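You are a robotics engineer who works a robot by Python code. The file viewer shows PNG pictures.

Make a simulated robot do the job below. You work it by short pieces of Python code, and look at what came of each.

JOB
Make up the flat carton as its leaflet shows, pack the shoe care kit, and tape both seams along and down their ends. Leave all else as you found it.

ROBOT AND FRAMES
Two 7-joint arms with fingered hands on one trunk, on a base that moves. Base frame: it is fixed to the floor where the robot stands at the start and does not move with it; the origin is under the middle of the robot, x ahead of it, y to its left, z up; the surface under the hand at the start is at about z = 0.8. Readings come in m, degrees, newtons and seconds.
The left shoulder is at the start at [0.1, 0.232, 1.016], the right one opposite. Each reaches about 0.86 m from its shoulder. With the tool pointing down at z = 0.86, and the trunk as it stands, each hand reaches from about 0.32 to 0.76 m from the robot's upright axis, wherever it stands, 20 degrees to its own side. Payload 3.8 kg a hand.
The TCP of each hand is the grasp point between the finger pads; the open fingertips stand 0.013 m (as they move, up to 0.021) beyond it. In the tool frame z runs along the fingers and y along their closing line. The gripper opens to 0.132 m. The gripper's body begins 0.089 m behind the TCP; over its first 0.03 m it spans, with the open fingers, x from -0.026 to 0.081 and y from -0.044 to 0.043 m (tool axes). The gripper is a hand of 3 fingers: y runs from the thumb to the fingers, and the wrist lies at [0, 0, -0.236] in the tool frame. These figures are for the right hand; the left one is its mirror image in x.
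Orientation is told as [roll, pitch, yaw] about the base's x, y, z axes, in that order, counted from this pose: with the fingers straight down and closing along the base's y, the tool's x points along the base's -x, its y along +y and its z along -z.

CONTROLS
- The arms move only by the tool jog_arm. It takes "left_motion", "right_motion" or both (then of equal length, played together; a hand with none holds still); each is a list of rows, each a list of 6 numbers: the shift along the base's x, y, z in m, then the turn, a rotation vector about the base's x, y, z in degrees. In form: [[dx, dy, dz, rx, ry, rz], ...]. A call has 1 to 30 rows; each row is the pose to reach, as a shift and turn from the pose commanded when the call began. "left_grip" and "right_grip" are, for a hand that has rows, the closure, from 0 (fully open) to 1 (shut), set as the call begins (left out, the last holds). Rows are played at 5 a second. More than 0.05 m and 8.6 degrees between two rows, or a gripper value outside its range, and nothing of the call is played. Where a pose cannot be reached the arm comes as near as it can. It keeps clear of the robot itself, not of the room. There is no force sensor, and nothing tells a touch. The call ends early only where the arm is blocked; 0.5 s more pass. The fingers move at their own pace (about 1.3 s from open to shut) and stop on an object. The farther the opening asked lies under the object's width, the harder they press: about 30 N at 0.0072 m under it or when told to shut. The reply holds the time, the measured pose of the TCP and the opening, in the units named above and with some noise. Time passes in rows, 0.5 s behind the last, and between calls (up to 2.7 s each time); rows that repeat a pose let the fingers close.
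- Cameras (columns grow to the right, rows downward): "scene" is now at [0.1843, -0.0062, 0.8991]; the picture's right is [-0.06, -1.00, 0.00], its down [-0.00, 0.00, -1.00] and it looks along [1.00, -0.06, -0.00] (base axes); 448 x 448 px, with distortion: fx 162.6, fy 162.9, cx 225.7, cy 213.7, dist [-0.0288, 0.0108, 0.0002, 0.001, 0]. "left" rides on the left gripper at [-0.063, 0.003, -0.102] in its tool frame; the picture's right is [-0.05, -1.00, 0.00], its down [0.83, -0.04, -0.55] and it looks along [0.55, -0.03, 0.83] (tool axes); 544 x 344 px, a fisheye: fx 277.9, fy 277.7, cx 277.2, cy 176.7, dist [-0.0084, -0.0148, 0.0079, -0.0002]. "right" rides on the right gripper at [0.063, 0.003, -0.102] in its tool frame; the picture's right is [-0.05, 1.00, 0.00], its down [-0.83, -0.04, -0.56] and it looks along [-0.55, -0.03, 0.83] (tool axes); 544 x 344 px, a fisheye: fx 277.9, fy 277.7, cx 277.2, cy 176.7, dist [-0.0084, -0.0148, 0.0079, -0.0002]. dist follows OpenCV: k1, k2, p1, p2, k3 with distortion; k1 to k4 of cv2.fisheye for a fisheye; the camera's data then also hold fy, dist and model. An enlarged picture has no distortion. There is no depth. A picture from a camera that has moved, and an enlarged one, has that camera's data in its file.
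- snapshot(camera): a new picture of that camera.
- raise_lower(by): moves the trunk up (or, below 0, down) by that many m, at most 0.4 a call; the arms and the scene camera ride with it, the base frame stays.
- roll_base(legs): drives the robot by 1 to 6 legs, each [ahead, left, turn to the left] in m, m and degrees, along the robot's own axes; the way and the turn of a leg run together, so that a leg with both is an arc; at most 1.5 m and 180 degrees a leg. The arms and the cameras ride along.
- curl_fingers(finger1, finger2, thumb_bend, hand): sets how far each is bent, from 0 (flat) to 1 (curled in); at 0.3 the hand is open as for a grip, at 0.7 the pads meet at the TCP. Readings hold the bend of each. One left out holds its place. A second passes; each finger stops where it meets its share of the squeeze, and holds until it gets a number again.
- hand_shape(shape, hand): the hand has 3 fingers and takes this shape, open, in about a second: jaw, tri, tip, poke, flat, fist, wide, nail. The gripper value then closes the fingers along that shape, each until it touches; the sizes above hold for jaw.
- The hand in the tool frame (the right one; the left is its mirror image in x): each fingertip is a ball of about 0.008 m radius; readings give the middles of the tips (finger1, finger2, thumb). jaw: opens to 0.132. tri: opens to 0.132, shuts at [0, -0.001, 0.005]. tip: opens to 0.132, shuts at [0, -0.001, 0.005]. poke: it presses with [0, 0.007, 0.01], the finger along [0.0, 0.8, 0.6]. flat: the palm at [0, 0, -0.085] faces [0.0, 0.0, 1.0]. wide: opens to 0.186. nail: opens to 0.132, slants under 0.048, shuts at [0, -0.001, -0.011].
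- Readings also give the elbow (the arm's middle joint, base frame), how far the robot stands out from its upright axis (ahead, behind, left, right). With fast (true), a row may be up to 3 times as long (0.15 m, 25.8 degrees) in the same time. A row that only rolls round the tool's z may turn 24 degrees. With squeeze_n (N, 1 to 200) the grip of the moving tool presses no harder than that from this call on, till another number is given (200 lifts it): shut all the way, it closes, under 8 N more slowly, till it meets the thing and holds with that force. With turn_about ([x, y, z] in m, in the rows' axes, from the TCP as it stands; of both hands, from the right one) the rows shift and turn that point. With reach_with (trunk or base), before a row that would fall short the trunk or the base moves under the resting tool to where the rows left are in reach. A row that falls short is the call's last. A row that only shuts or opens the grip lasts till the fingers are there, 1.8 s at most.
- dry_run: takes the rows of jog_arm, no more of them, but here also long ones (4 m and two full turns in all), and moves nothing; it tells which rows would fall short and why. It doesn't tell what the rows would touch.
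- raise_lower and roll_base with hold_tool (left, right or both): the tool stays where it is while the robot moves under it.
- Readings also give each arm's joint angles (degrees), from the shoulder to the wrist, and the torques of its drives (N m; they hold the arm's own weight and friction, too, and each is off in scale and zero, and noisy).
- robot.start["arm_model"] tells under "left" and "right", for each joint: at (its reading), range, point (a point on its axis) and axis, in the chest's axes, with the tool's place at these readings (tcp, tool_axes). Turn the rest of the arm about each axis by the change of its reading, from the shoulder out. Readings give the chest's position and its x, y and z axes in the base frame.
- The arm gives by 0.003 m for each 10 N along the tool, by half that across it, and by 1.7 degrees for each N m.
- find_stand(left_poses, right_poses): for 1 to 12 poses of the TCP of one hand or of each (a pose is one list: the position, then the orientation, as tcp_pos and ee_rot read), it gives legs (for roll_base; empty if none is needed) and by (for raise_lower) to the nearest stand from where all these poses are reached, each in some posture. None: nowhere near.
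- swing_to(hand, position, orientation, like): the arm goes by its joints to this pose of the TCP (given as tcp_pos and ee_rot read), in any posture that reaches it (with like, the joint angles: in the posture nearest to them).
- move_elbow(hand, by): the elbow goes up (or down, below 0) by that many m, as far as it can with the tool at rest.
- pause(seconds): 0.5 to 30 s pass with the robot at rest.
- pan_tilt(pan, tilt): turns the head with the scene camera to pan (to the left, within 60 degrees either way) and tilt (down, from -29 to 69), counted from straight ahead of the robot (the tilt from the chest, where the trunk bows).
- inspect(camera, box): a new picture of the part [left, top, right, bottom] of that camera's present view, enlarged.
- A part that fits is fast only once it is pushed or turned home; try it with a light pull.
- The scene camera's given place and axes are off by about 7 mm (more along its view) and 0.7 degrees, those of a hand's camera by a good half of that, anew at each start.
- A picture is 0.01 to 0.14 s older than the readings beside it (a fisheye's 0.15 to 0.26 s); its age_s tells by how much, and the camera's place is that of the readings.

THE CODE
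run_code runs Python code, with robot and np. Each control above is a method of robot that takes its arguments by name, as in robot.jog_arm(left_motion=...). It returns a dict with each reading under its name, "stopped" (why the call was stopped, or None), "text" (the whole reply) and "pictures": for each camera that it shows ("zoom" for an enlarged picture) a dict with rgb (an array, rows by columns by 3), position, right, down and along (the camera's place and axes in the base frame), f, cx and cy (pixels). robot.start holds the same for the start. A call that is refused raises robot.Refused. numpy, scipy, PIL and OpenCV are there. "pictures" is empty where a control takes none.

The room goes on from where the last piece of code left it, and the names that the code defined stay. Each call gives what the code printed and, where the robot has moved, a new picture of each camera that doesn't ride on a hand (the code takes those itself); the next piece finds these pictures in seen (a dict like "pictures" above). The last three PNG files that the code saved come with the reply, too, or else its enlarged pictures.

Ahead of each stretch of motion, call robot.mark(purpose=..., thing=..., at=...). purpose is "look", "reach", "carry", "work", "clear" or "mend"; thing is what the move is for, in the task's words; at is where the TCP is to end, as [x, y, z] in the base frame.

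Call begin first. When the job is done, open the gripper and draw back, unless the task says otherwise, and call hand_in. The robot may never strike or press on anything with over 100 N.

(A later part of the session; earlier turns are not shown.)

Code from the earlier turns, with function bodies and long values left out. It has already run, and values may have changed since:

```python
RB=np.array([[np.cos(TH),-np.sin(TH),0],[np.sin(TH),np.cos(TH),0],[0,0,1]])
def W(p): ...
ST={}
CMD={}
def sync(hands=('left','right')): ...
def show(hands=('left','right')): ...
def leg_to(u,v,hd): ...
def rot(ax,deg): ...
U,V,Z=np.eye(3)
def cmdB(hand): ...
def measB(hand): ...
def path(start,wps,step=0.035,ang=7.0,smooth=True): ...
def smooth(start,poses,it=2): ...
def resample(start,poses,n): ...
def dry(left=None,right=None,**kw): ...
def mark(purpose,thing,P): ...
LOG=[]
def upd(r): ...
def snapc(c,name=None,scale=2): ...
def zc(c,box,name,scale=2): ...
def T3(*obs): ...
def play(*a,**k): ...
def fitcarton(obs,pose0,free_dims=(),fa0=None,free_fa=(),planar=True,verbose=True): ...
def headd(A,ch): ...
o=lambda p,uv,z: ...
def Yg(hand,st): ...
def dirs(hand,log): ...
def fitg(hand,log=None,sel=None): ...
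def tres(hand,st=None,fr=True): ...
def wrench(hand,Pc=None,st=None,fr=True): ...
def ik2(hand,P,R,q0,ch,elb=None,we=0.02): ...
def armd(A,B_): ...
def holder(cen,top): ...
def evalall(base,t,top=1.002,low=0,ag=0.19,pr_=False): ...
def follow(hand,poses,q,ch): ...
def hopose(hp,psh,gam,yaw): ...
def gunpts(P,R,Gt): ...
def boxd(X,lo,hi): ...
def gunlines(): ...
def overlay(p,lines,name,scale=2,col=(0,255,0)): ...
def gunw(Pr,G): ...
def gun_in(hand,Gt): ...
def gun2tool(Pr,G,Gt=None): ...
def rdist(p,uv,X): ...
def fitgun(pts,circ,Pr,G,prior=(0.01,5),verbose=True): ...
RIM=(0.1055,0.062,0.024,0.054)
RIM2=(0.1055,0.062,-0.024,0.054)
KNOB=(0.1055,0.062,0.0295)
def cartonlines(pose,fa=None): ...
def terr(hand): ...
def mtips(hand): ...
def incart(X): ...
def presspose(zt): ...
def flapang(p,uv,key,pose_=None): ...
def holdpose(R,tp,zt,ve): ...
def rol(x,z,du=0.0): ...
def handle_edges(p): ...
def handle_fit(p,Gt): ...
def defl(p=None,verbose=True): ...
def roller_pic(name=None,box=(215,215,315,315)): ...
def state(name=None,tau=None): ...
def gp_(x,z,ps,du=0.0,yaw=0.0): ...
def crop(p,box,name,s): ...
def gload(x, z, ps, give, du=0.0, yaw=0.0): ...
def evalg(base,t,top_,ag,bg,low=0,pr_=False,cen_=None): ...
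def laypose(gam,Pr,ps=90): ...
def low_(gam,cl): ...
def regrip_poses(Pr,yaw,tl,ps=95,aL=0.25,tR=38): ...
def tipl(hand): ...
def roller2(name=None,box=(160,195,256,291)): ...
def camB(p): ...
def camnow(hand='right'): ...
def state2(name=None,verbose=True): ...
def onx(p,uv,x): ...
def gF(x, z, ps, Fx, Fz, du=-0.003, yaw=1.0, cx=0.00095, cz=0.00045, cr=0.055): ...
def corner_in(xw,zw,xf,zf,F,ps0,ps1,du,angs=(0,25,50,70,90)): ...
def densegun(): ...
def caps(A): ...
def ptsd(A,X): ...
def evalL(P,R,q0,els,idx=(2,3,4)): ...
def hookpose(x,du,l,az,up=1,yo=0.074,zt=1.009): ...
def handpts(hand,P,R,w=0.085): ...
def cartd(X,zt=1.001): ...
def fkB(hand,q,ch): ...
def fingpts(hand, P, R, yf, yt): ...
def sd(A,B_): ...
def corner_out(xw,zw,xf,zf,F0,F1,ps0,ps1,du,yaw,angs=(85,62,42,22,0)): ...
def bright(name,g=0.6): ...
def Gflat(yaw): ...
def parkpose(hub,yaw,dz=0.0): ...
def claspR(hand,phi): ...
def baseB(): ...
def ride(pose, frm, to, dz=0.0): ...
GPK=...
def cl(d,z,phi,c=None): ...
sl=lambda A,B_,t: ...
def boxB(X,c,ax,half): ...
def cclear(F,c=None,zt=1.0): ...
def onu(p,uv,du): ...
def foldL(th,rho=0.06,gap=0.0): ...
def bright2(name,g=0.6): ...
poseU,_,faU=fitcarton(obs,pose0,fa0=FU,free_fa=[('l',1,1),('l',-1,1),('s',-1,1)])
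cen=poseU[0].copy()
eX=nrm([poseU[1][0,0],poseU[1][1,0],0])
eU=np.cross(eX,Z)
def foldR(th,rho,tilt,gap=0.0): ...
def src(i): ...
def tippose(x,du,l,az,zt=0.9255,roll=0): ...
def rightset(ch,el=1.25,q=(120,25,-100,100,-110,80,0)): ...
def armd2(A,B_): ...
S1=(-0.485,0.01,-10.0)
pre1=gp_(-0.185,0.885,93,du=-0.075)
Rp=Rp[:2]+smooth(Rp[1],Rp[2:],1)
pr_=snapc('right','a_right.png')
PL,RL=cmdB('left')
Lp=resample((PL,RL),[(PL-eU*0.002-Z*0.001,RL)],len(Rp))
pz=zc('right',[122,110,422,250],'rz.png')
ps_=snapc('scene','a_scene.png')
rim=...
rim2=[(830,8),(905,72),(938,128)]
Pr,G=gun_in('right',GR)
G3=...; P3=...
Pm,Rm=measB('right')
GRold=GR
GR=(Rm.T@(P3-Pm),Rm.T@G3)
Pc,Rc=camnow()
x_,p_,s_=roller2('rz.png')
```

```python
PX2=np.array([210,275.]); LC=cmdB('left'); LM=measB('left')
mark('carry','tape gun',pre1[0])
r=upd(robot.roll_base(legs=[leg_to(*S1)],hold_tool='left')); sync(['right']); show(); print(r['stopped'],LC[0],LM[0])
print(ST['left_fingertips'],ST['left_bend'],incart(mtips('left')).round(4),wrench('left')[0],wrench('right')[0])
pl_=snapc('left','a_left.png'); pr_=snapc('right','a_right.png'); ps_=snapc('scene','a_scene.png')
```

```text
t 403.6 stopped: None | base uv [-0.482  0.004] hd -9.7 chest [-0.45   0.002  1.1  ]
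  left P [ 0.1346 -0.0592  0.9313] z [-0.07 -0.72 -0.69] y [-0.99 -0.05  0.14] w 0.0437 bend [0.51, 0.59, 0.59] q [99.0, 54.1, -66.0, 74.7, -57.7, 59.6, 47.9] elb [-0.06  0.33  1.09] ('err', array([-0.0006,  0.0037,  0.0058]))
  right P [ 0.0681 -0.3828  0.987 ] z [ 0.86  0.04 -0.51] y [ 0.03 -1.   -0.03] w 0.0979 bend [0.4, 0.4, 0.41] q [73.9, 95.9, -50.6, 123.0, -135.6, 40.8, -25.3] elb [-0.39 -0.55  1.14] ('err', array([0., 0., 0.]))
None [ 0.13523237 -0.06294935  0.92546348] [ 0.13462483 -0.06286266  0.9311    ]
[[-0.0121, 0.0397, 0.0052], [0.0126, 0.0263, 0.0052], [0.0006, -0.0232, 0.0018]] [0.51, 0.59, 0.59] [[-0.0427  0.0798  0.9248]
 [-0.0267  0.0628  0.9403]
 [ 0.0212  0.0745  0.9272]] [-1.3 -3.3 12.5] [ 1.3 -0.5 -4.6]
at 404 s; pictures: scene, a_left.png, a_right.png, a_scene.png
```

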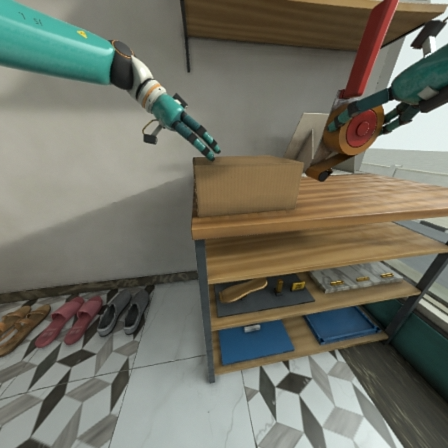

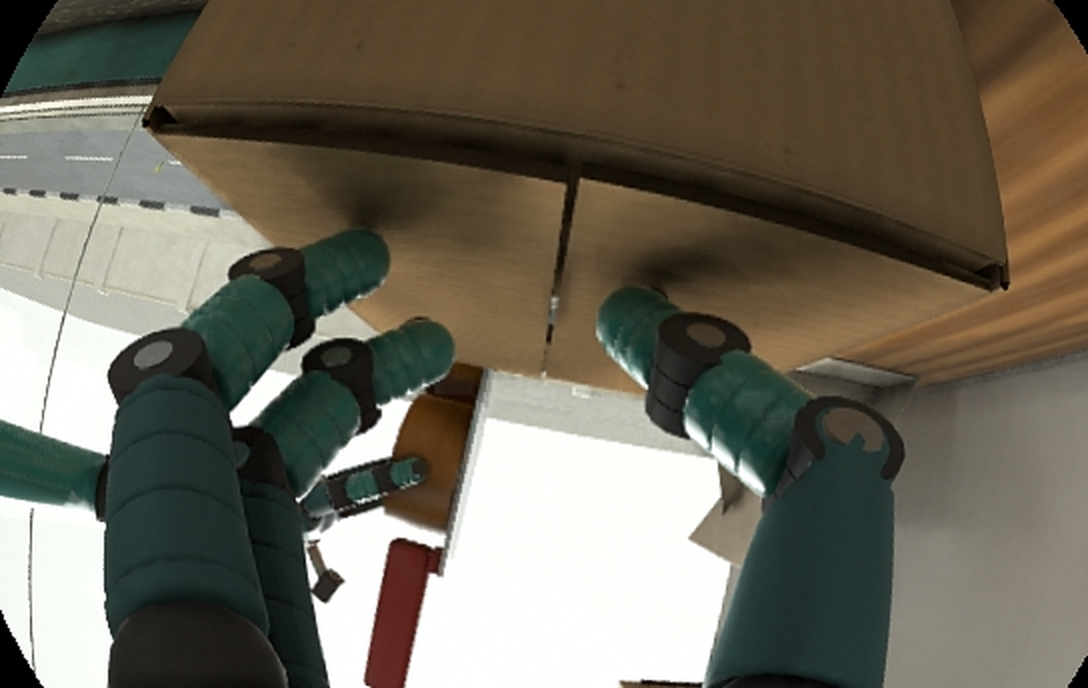

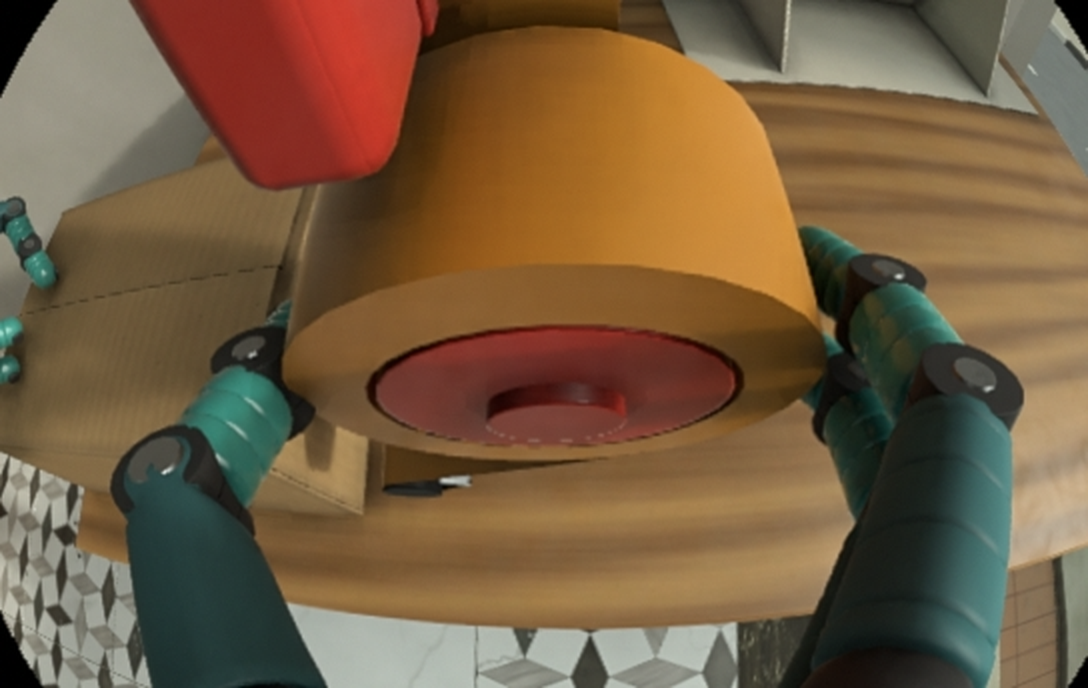

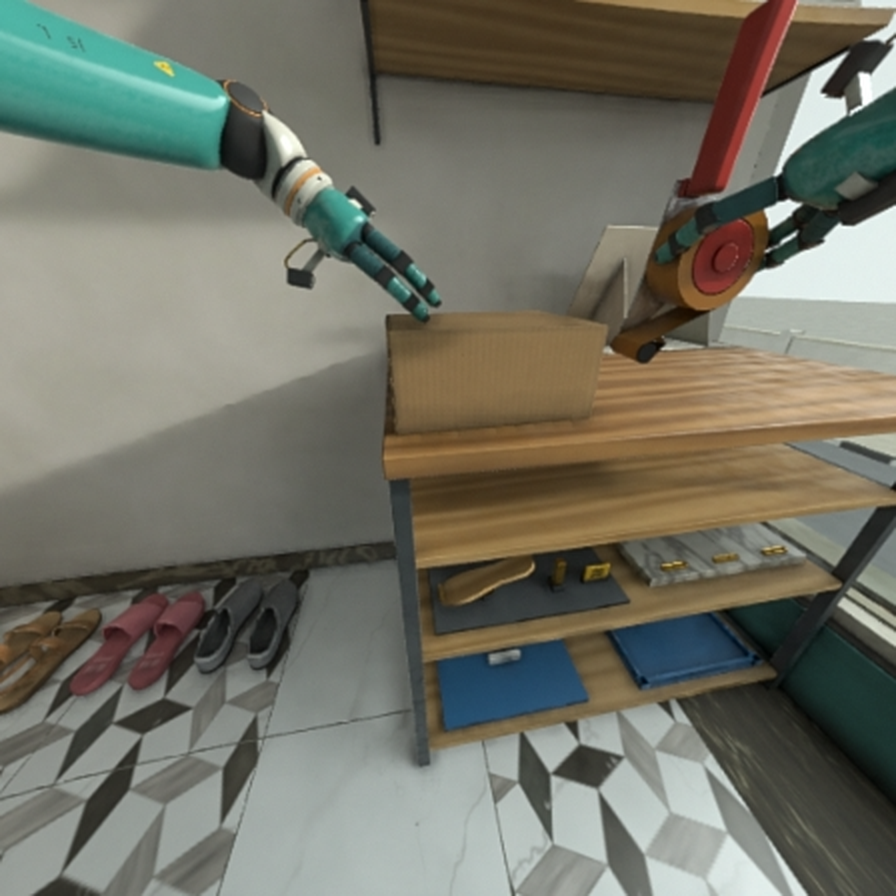

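```python
FC={('l',1,1):90,('l',-1,1):90,('s',1,1):90,('s',-1,1):90,('l',1,-1):90,('l',-1,-1):90,('s',1,-1):90,('s',-1,-1):90}
L_=cartonlines(poseU,FC)
zr=zc('right',[10,65,210,265],'zr.png'); zs=zc('scene',[185,120,315,250],'zs.png')
bright('zr.png',0.7); bright('zs.png',0.7)
overlay(pl_,L_,'a_left.png')
```

```text
at 404 s; pictures: zr.png, zs.png, a_left.png
```

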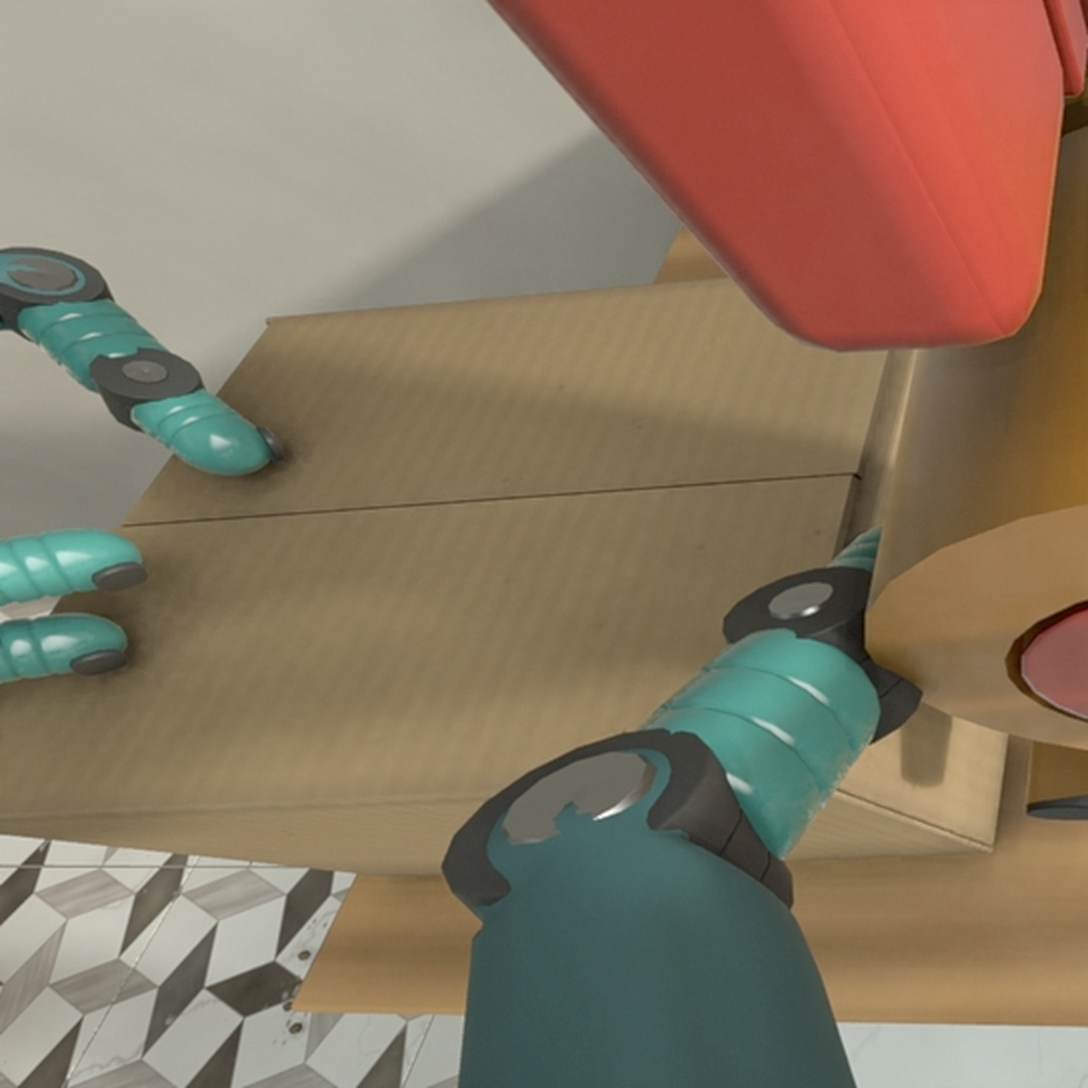

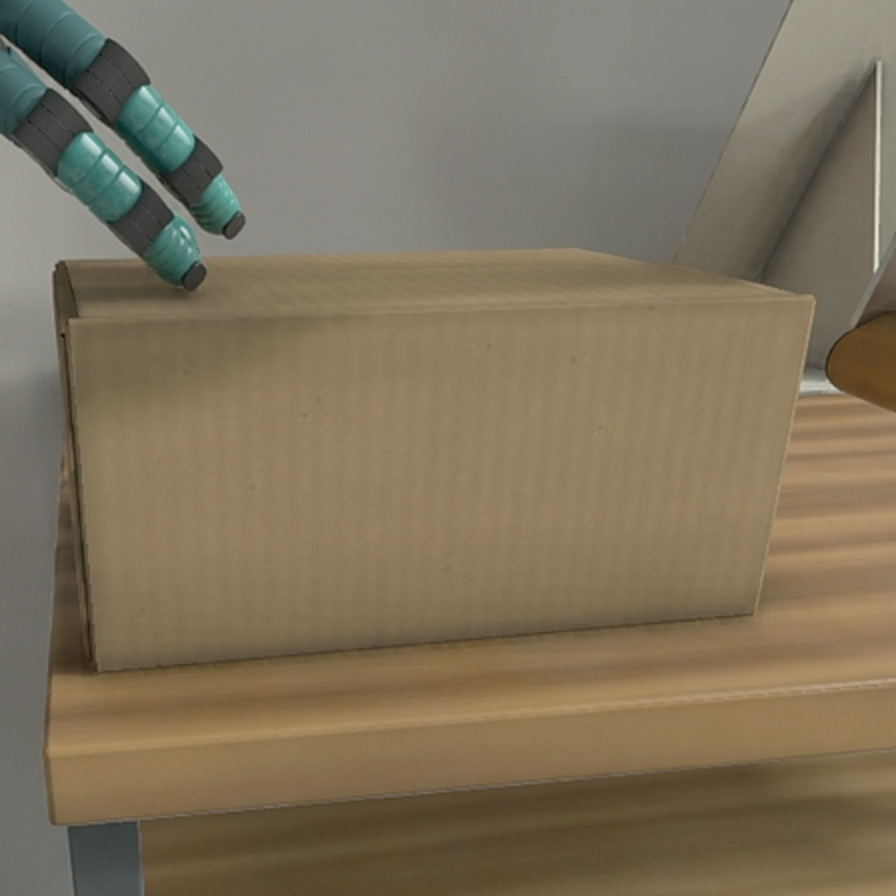

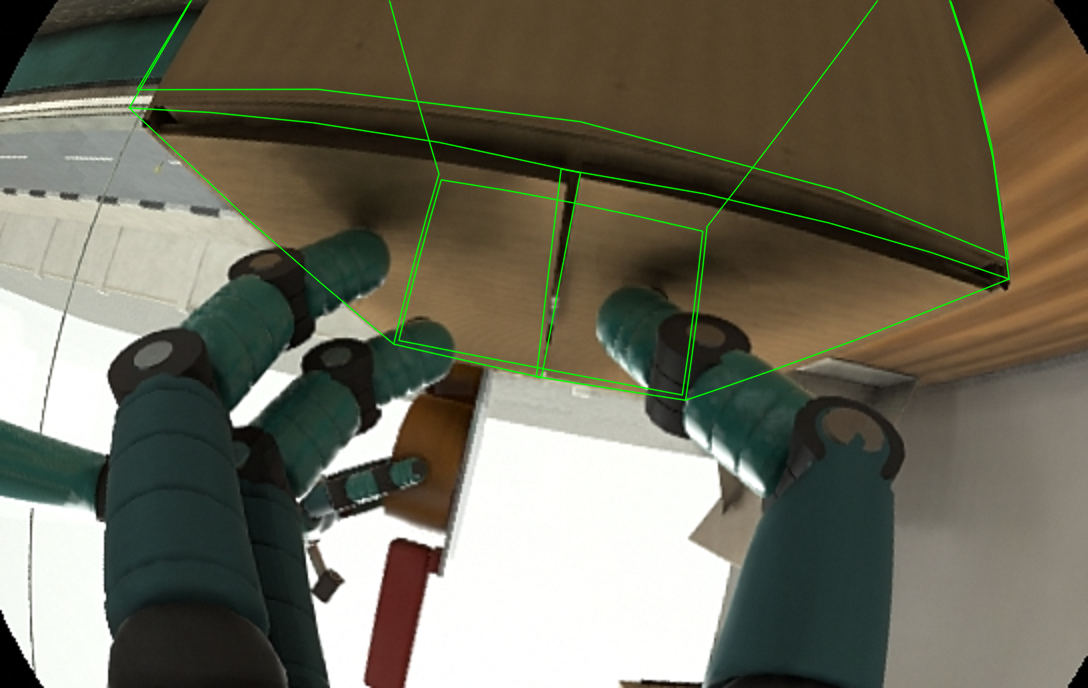

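```python
obs=[(zr,(268,319),('l',-1,1,1)),(zr,(122,526),('l',1,1,2)),(zr,(857,475),('l',1,-1,2)),(zr,(993,848),('l',1,-1,-1)),
     (zs,(69,320),('l',1,1,1)),(zs,(814,297),('l',1,-1,1)),(zs,(97,669),('l',1,1,-1)),(zs,(755,613),('l',1,-1,-1)),(zs,(580,249),('l',-1,-1,1)),(zs,(57,263),('l',-1,1,1)),
     (pl_,(145,124),('l',1,1,1)),(pl_,(1006,287),('l',-1,1,1)),(pl_,(566,183),('l',1,1,2)),(pl_,(544,376),('l',1,-1,2))]
pose2,D_,fa2=fitcarton(obs,poseU,fa0=FC)
print(poseU[0],poseU[1][:,0])
for uv in[(122,526),(480,501),(857,475),(268,319)]: print(uv,incart(o(zr,uv,0.9175)).round(4))
print('bottom corner',incart(o(zr,(993,848),0.802)).round(4),incart(o(zr,(1006,735),0.802)).round(4))
print('seam L cam',incart(o(pl_,(572,182),0.9175)).round(4),incart(o(pl_,(544,376),0.9175)).round(4))
print('tri right seam end',incart(T3((zr,(857,475)),(pl_,(544,376)))[0]),'left seam end',incart(T3((zr,(122,526)),(pl_,(572,182)))[0]))
state2()
```

```text
c [ 0.1395 -0.1376  0.8576] rot [ 0.  -0.   0.6] X [-0.039  0.999  0.002] shear 0.0 {} {('l', 1, 1): 90, ('l', -1, 1): 90, ('s', 1, 1): 90, ('s', -1, 1): 90, ('l', 1, -1): 90, ('l', -1, -1): 90, ('s', 1, -1): 90, ('s', -1, -1): 90} res mm [0.8 2.7 3.5 0.6 0.5 1.6 1.3 0.9 1.4 1.1 1.7 0.9 1.6 2. ]
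[ 0.13841515 -0.1349484   0.85696206] [-0.02897725  0.99957916  0.00135202]
(122, 526) [[-0.0016  0.1101  0.9175]]
(480, 501) [[-0.0011 -0.0068  0.9175]]
(857, 475) [[-7.000e-04 -1.220e-01  9.175e-01]]
(268, 319) [[0.0843 0.1139 0.9175]]
bottom corner [[-0.0854 -0.1252  0.802 ]] [[-0.0423 -0.1241  0.802 ]]
seam L cam [[7.000e-04 1.169e-01 9.175e-01]] [[ 0.0031 -0.1034  0.9175]]
tri right seam end [[ 0.00252096 -0.11957486  0.9148    ]] left seam end [[1.88074452e-04 1.13990820e-01 9.15800000e-01]]
t 403.6 free roller [-0.0647 -0.181   0.8814] give b,c mm [-0.2  0.3] -> roller [-0.065  -0.1809  0.8815] psi 92.0 c [-0.998 -0.004 -0.055] F [ 2.5  1.  -6.2] | L [-1.3 -3.3 12.5] tips y [ 0.0579  0.0587 -0.0574]
at 404 s; pictures: 871_zoom.png
```

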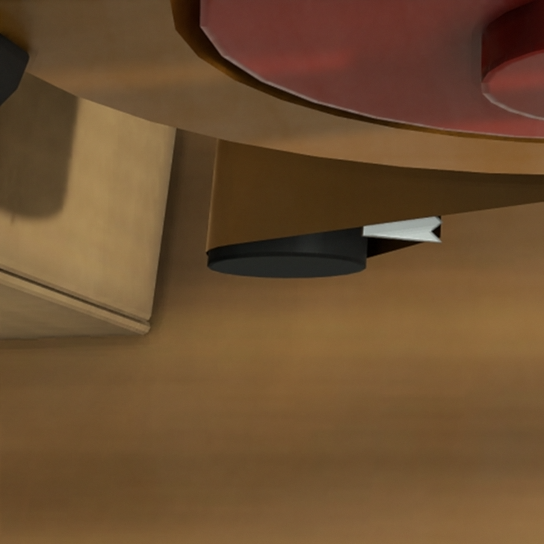

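```python
cen=cen-eX*0.002+eU*0.0005; C2=np.array([cen[0],cen[1],0]); poseU=(np.array([cen[0],cen[1],0.8573]),poseU[1],0.3)
ER=np.zeros(3)
ap=path(cmdB('right'),[(gp_(-0.168,0.868,94,-0.012,0.5)[0],gp_(-0.168,0.868,94,-0.012,0.5)[1],0.025),(gp_(-0.146,0.865,95,0,0.5)[0],gp_(-0.146,0.865,95,0,0.5)[1],0.014)]); ap=smooth(cmdB('right'),ap,1); print(len(ap))
full=[ap[2],ap[-1],gF(-0.136,0.864,93,-9.3,0,0,0.5),gF(-0.136,0.90,93,-9.3,0,0,0.5),gF(-0.118,0.928,90,0,10,0,0)]+[gF(x,0.927,90,0,10,0,0) for x in(-0.08,-0.04,0.0,0.028)]+[gF(x,0.927,p_,0,10,0,0) for x,p_ in((0.045,79),(0.06,68),(0.08,56),(0.104,44))]+[gF(0.13,0.922,40,6,6,0,0),gF(0.136,0.9,37,8,0,0,0),gF(0.136,0.857,35.5,8,0,0,0),gF(0.136,0.857,46,8,0,0,0),gF(0.14,0.858,56,8,0,0,0),gp_(0.17,0.87,58)]
dry(right=full)
for P,R in ap: print(incart(P+R@GR[0]).round(4))
```

```text
5
right hand would fall short: row 15, 16 (row 15: the arm would meet the other arm; short by 0.01 m and 2.0 degrees; another posture of the arm reaches the last pose; with reach_with the robot looks for a place from which the rows are in reach)
right fingertips at the last pose, as now bent (base frame): [[0.469, 0.198, 1.03], [0.457, 0.186, 1.013], [0.447, 0.289, 0.96]]
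[[-0.0484 -0.1752  0.8773]]
[[-0.0302 -0.1716  0.8726]]
[[-0.0151 -0.1661  0.8688]]
[[-0.006  -0.157   0.8665]]
[[-0.    -0.146  0.865]]
at 404 s; pictures: scene
```

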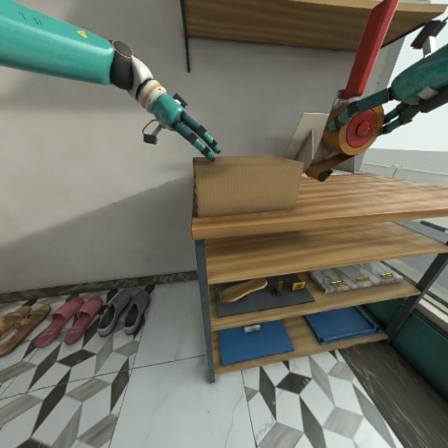

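```python
PL,RL=cmdB('left'); Lp=resample((PL,RL),[(PL-Z*0.004,RL)],len(ap))
mark('reach','tape gun to the carton end wall',ap[-1][0])
r=play(left=Lp,right=ap)
print(ST['left_fingertips'],incart(mtips('left')).round(4)); state2('rz.png'); pl_=snapc('left','a_left.png'); zs=zc('scene',[260,110,380,230],'zs.png'); overlay(zs,gunw(*gun_in('right',GR))+cartonlines(poseU,FC),'zs.png')
```

```text
t 405.8 stopped: None | base uv [-0.482  0.004] hd -9.7 chest [-0.45   0.002  1.1  ]
  left P [ 0.1335 -0.0591  0.9312] z [-0.07 -0.72 -0.69] y [-0.99 -0.04  0.14] w 0.0441 bend [0.51, 0.59, 0.59] q [98.9, 54.1, -65.8, 74.8, -57.5, 59.5, 47.8] elb [-0.06  0.33  1.09] ('err', array([-0.0017,  0.0039,  0.0097]))
  right P [ 0.1397 -0.3543  0.9656] z [ 0.83  0.08 -0.55] y [ 0.04 -1.   -0.08] w 0.0978 bend [0.4, 0.4, 0.41] q [80.6, 80.0, -52.8, 108.4, -130.4, 45.9, -34.4] elb [-0.31 -0.53  1.09] ('err', array([-0.    , -0.0012, -0.0013]))
[[-0.0121, 0.0397, 0.0052], [0.012, 0.0269, 0.0052], [0.0001, -0.0239, 0.0035]] [[-0.0443  0.082   0.9247]
 [-0.0289  0.0655  0.94  ]
 [ 0.0201  0.0757  0.9254]]
t 405.8 free roller [-4.000e-04 -1.474e-01  8.647e-01] give b,c mm [0.3 0.5] -> roller [-0.0009 -0.1477  0.8645] psi 94.8 c [-1.    -0.006 -0.002] F [ 0.8  0.5 -4.8] | L [-1.6  0.3 11. ] tips y [ 0.0579  0.0587 -0.0574]
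at 406 s; pictures: scene, rz.png, a_left.png, zs.png
```

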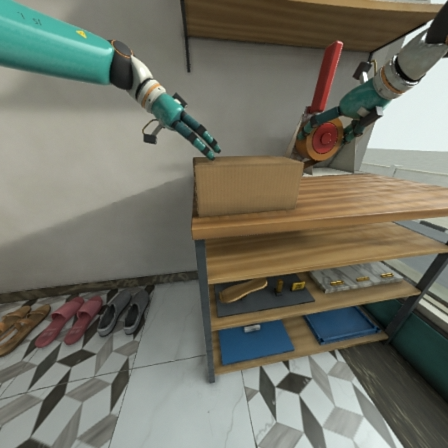

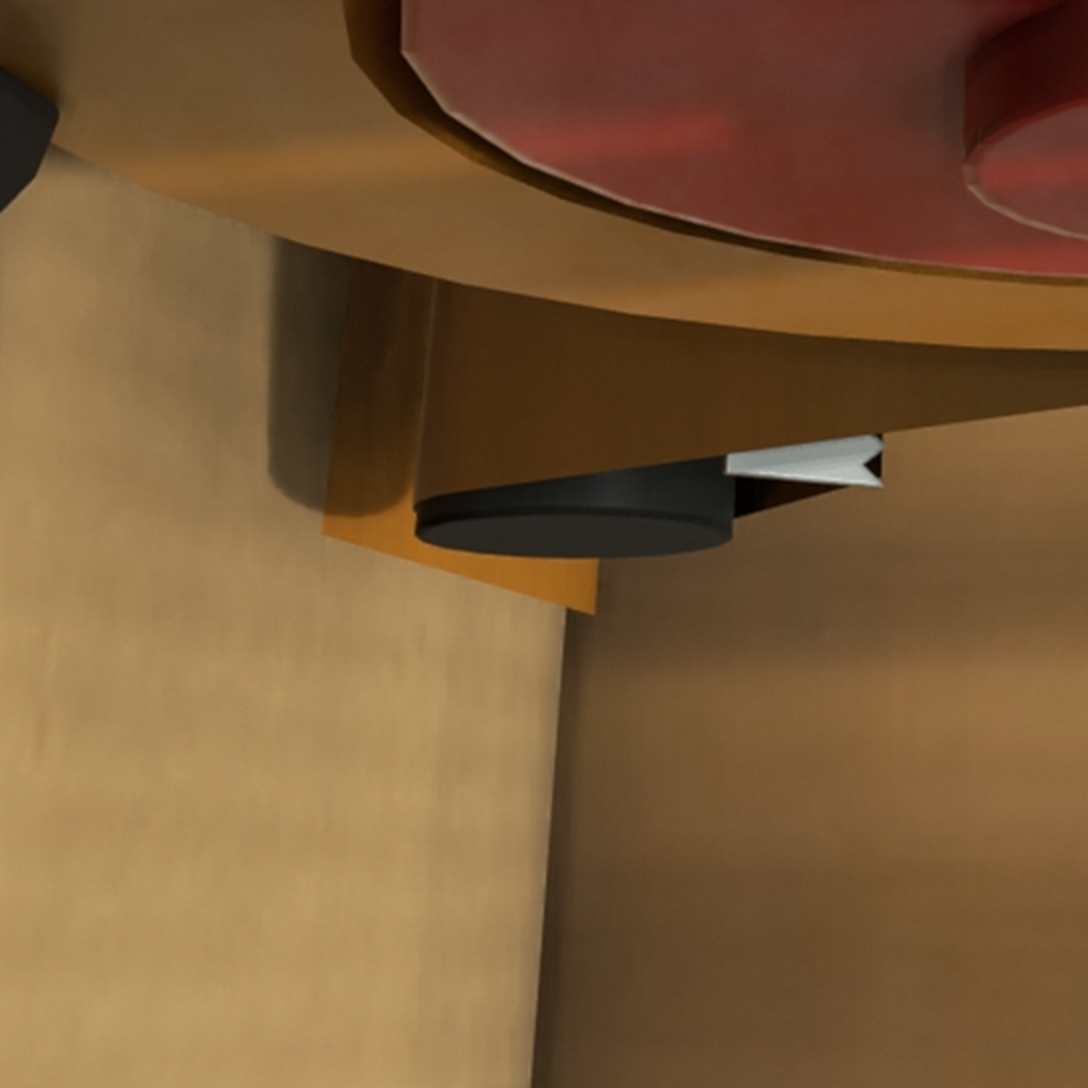

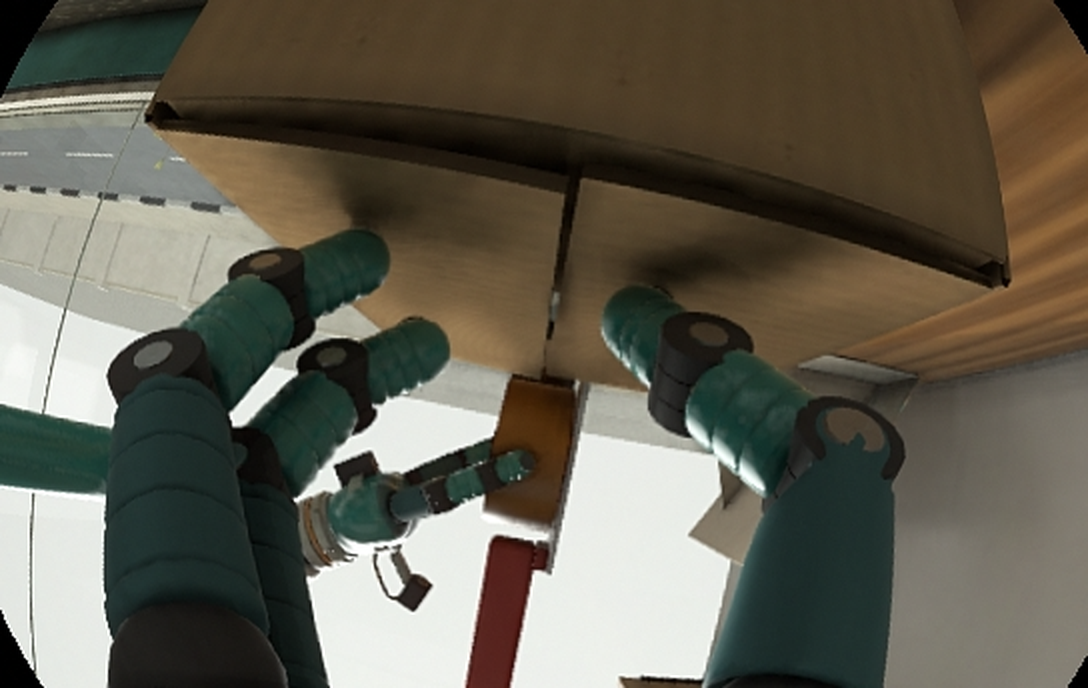

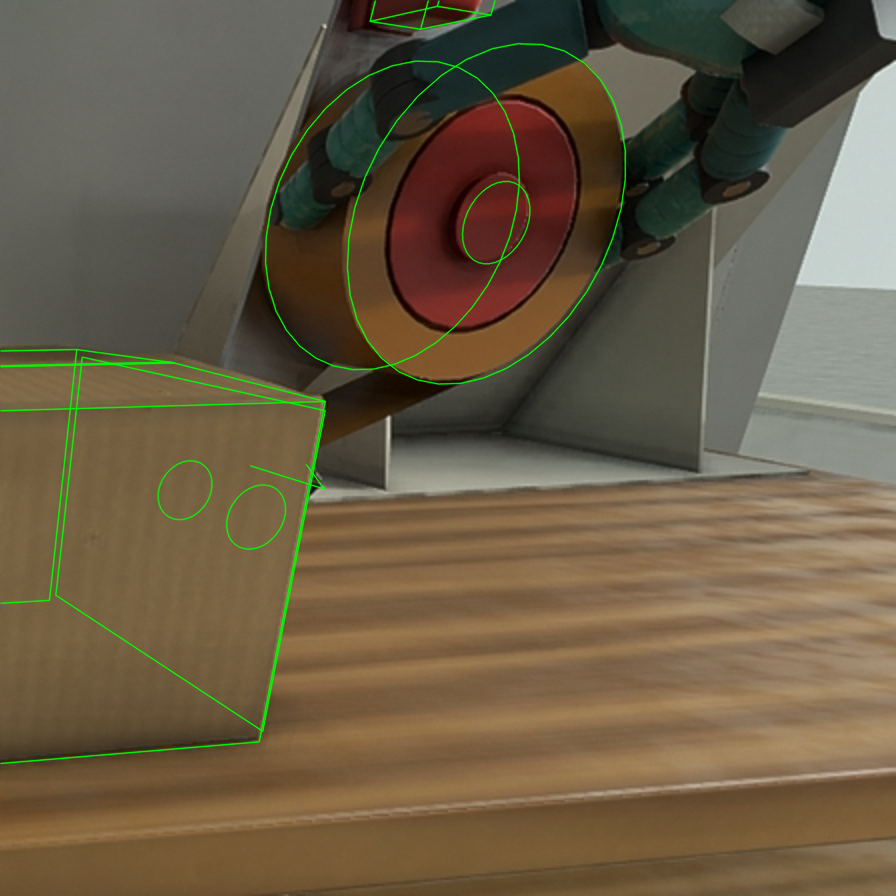

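```python
for s in LOG[-5:]: print(s['time_s'],s['left_joint torques'],s['left_joint angles'],wrench('left',st=s))
print(wrench('left',mtips('left')[[0,2]].mean(0)),wrench('left',mtips('left')[[0,2]].mean(0),fr=False))
print(flapang(pl_,(566,190),('l',1,1,2),poseU),flapang(pl_,(579,178),('l',-1,1,2),poseU))
zl=zc('left',[230,60,340,200],'zl.png'); bright('zl.png')
```

```text
390.1 [8.48, 9.55, 2.97, -2.86, -2.12, -0.66, -0.22] [77.2, 94.5, -57.5, 104.7, -38.8, 66.4, 22.7] (array([-4.7, -1.9, 13.9]), array([-0.54, -0.79,  0.64, -0.06, -0.03,  0.02, -0.22]))
391.3 [7.61, 10.39, 2.81, -2.43, -2.08, -0.86, -0.17] [77.2, 94.6, -57.5, 104.7, -38.8, 66.3, 22.6] (array([-5.3, -0.7, 14.7]), array([-1.33,  0.57,  0.55,  0.39, -0.01, -0.02, -0.17]))
395.8 [5.97, 9.43, 1.88, -2.02, -2.3, -0.13, -0.14] [76.9, 94.9, -57.3, 105.1, -38.7, 66.0, 22.5] (array([-2.6, -1. , 16.9]), array([-1.54, -0.2 ,  0.84,  0.13, -0.02,  0.  , -0.14]))
403.6 [16.41, 7.41, 1.88, -1.39, -1.57, 0.96, -0.16] [99.0, 54.1, -66.0, 74.7, -57.7, 59.6, 47.9] (array([-1.3, -3.3, 12.5]), array([-0.47, -0.33,  0.73,  0.45, -0.07,  0.01, -0.16]))
405.8 [17.82, 5.72, 3.05, -1.13, -1.05, 0.35, -0.17] [98.9, 54.1, -65.8, 74.8, -57.5, 59.5, 47.8] (array([-1.6,  0.3, 11. ]), array([-0.61, -0.5 ,  0.72,  0.16, -0.05,  0.02, -0.17]))
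(array([-1.2,  0.2, 10.9]), array([-0.73, -0.47,  0.66,  0.03, -0.03,  0.01, -0.1 ])) (array([-1.4,  0.4, 10.9]), array([-0.47, -0.59,  0.58, -0.05, -0.03,  0.02, -0.1 ]))
(88.0, 3.6) (90.0, 0.8)
at 406 s; pictures: zl.png
```

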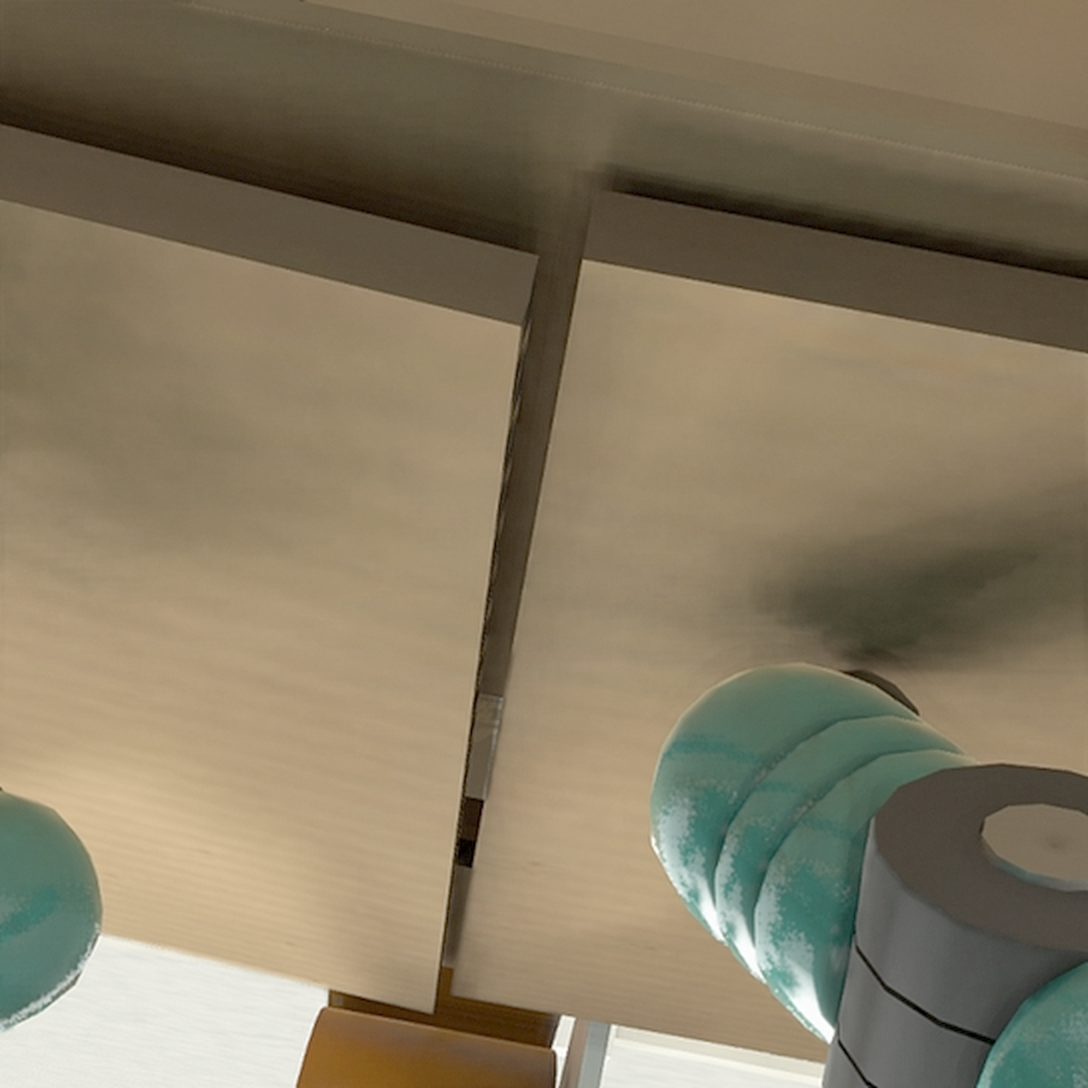

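```python
Pm,Rm=measB('left'); CMD['left']=(W(Pm-Z*0.004),RB@Rm)
PL,RL=cmdB('left'); R1=rot(eX,-0.8)@RL
ER=np.array([0.0,-0.0012,-0.0005])
tg=gF(-0.136,0.8635,93,-9.3,0,du=0,yaw=0.5)
Rp=resample(cmdB('right'),[tg],5); Lp=resample((PL,RL),[(PL-Z*0.005,R1)],2); Lp+=[Lp[-1]]*3
mark('work','tape the top seam',tg[0])
r=play(left=Lp,right=Rp)
print(ST['left_fingertips'],incart(mtips('left')).round(4)); state2('rz.png'); pl_=snapc('left','a_left.png'); zs=zc('scene',[185,120,315,250],'zs.png'); overlay(zs,cartonlines(poseU,FC),'zs.png')
```

```text
t 407.3 stopped: None | base uv [-0.482  0.004] hd -9.7 chest [-4.5e-01  1.0e-03  1.1e+00]
  left P [ 0.1353 -0.0593  0.9302] z [-0.06 -0.72 -0.69] y [-0.99 -0.04  0.13] w 0.0436 bend [0.5, 0.61, 0.59] q [98.6, 54.3, -65.7, 75.2, -58.0, 58.8, 47.4] elb [-0.06  0.33  1.09] ('err', array([ 0.0018, -0.0002,  0.008 ]))
  right P [ 0.1407 -0.3378  0.9677] z [ 0.83  0.06 -0.55] y [ 0.03 -1.   -0.07] w 0.0979 bend [0.39, 0.39, 0.41] q [81.6, 77.4, -52.6, 109.6, -133.1, 49.9, -32.2] elb [-0.3  -0.53  1.09] ('err', array([ 0.0015, -0.0083, -0.0005]))
[[-0.0116, 0.0412, 0.0042], [0.0122, 0.0244, 0.0043], [0.0006, -0.0225, 0.0015]] [[-0.0438  0.0822  0.9244]
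 [-0.0247  0.0659  0.9391]
 [ 0.0208  0.0764  0.9267]]
t 407.3 free roller [ 0.0023 -0.1322  0.8648] give b,c mm [3.7 2.8] -> roller [-5.000e-04 -1.357e-01  8.624e-01] psi 94.1 c [-1.    -0.001 -0.   ] F [ 0.1 -9.2 -3.6] | L [-0.4  2.1 15.5] tips y [ 0.0594  0.0599 -0.0558]
at 407 s; pictures: scene, rz.png, a_left.png, zs.png
```

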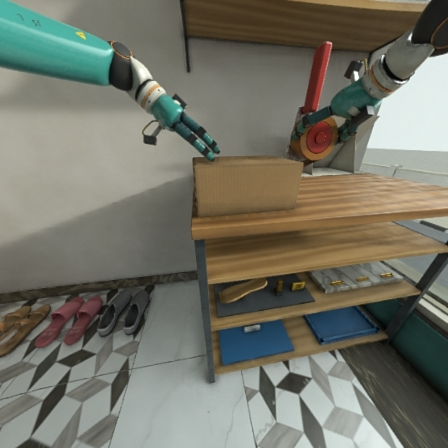

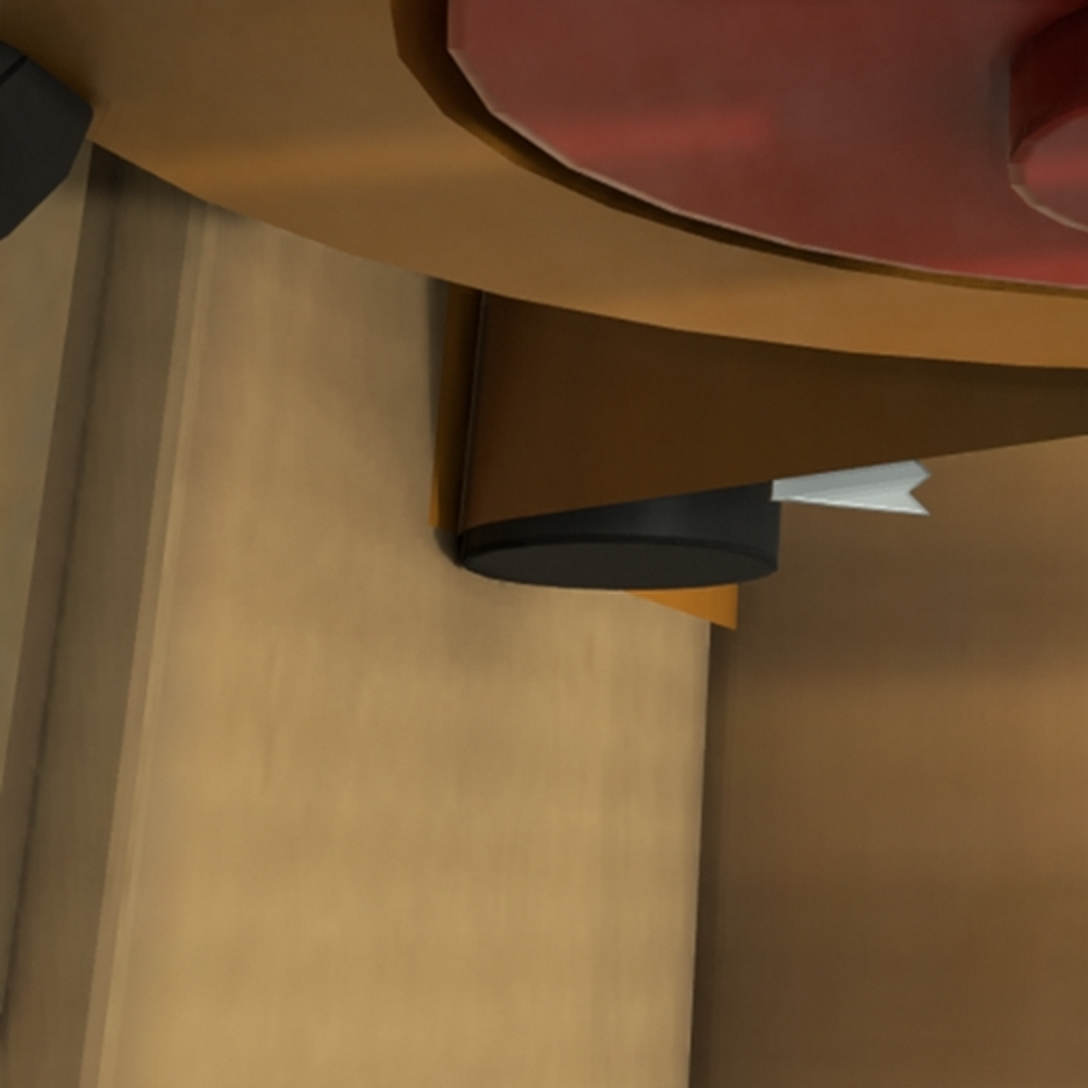

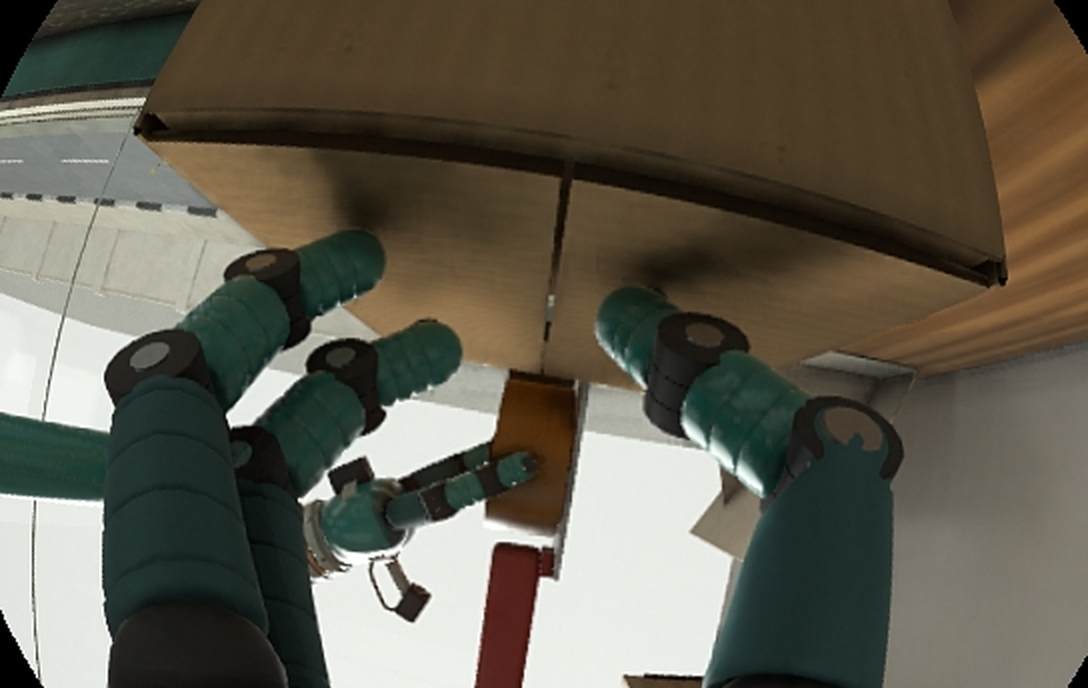

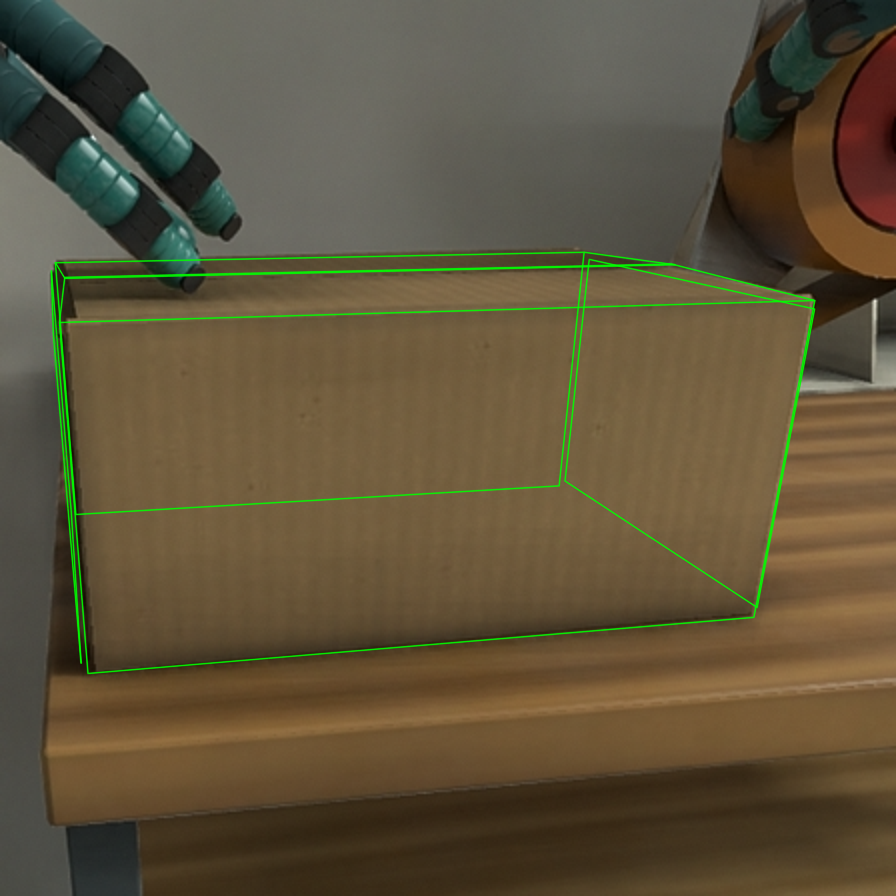

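```python
PL,RL=cmdB('left')
Rp=[gF(-0.136,z,93,-9.3,0,du=0,yaw=0.5) for z in np.linspace(0.8635,0.900,6)[1:]]
Lp=[(PL-Z*0.003,RL)]*len(Rp)
mark('work','tape the top seam',Rp[-1][0])
r=play(left=Lp,right=Rp)
print(incart(mtips('left')).round(4)); state2('rz.png'); pr_=snapc('right','a_right.png'); pl_=snapc('left','a_left.png')
```

```text
t 408.8 stopped: None | base uv [-0.482  0.004] hd -9.7 chest [-0.45   0.002  1.1  ]
  left P [ 0.1353 -0.0593  0.9298] z [-0.05 -0.73 -0.68] y [-0.99 -0.05  0.13] w 0.0445 bend [0.5, 0.59, 0.59] q [98.3, 54.3, -65.6, 75.1, -57.9, 58.6, 47.2] elb [-0.06  0.33  1.09] ('err', array([ 0.0018, -0.0002,  0.0106]))
  right P [ 0.1383 -0.3364  1.002 ] z [ 0.83  0.06 -0.55] y [ 0.03 -1.   -0.06] w 0.0979 bend [0.38, 0.39, 0.41] q [86.2, 79.0, -52.8, 109.8, -127.9, 52.3, -34.5] elb [-0.29 -0.53  1.11] ('err', array([-0.0008, -0.0069, -0.0027]))
[[-0.0438  0.0819  0.9239]
 [-0.0277  0.0653  0.9389]
 [ 0.0208  0.0766  0.9263]]
t 408.8 free roller [ 0.0011 -0.1313  0.8995] give b,c mm [4.6 2.3] -> roller [-0.0012 -0.1357  0.8965] psi 93.9 c [-1.    -0.002  0.001] F [-0.7 -9.  -4.8] | L [-1.8  1.  21. ] tips y [ 0.0594  0.0599 -0.0558]
at 409 s; pictures: scene, rz.png, a_right.png, a_left.png
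```

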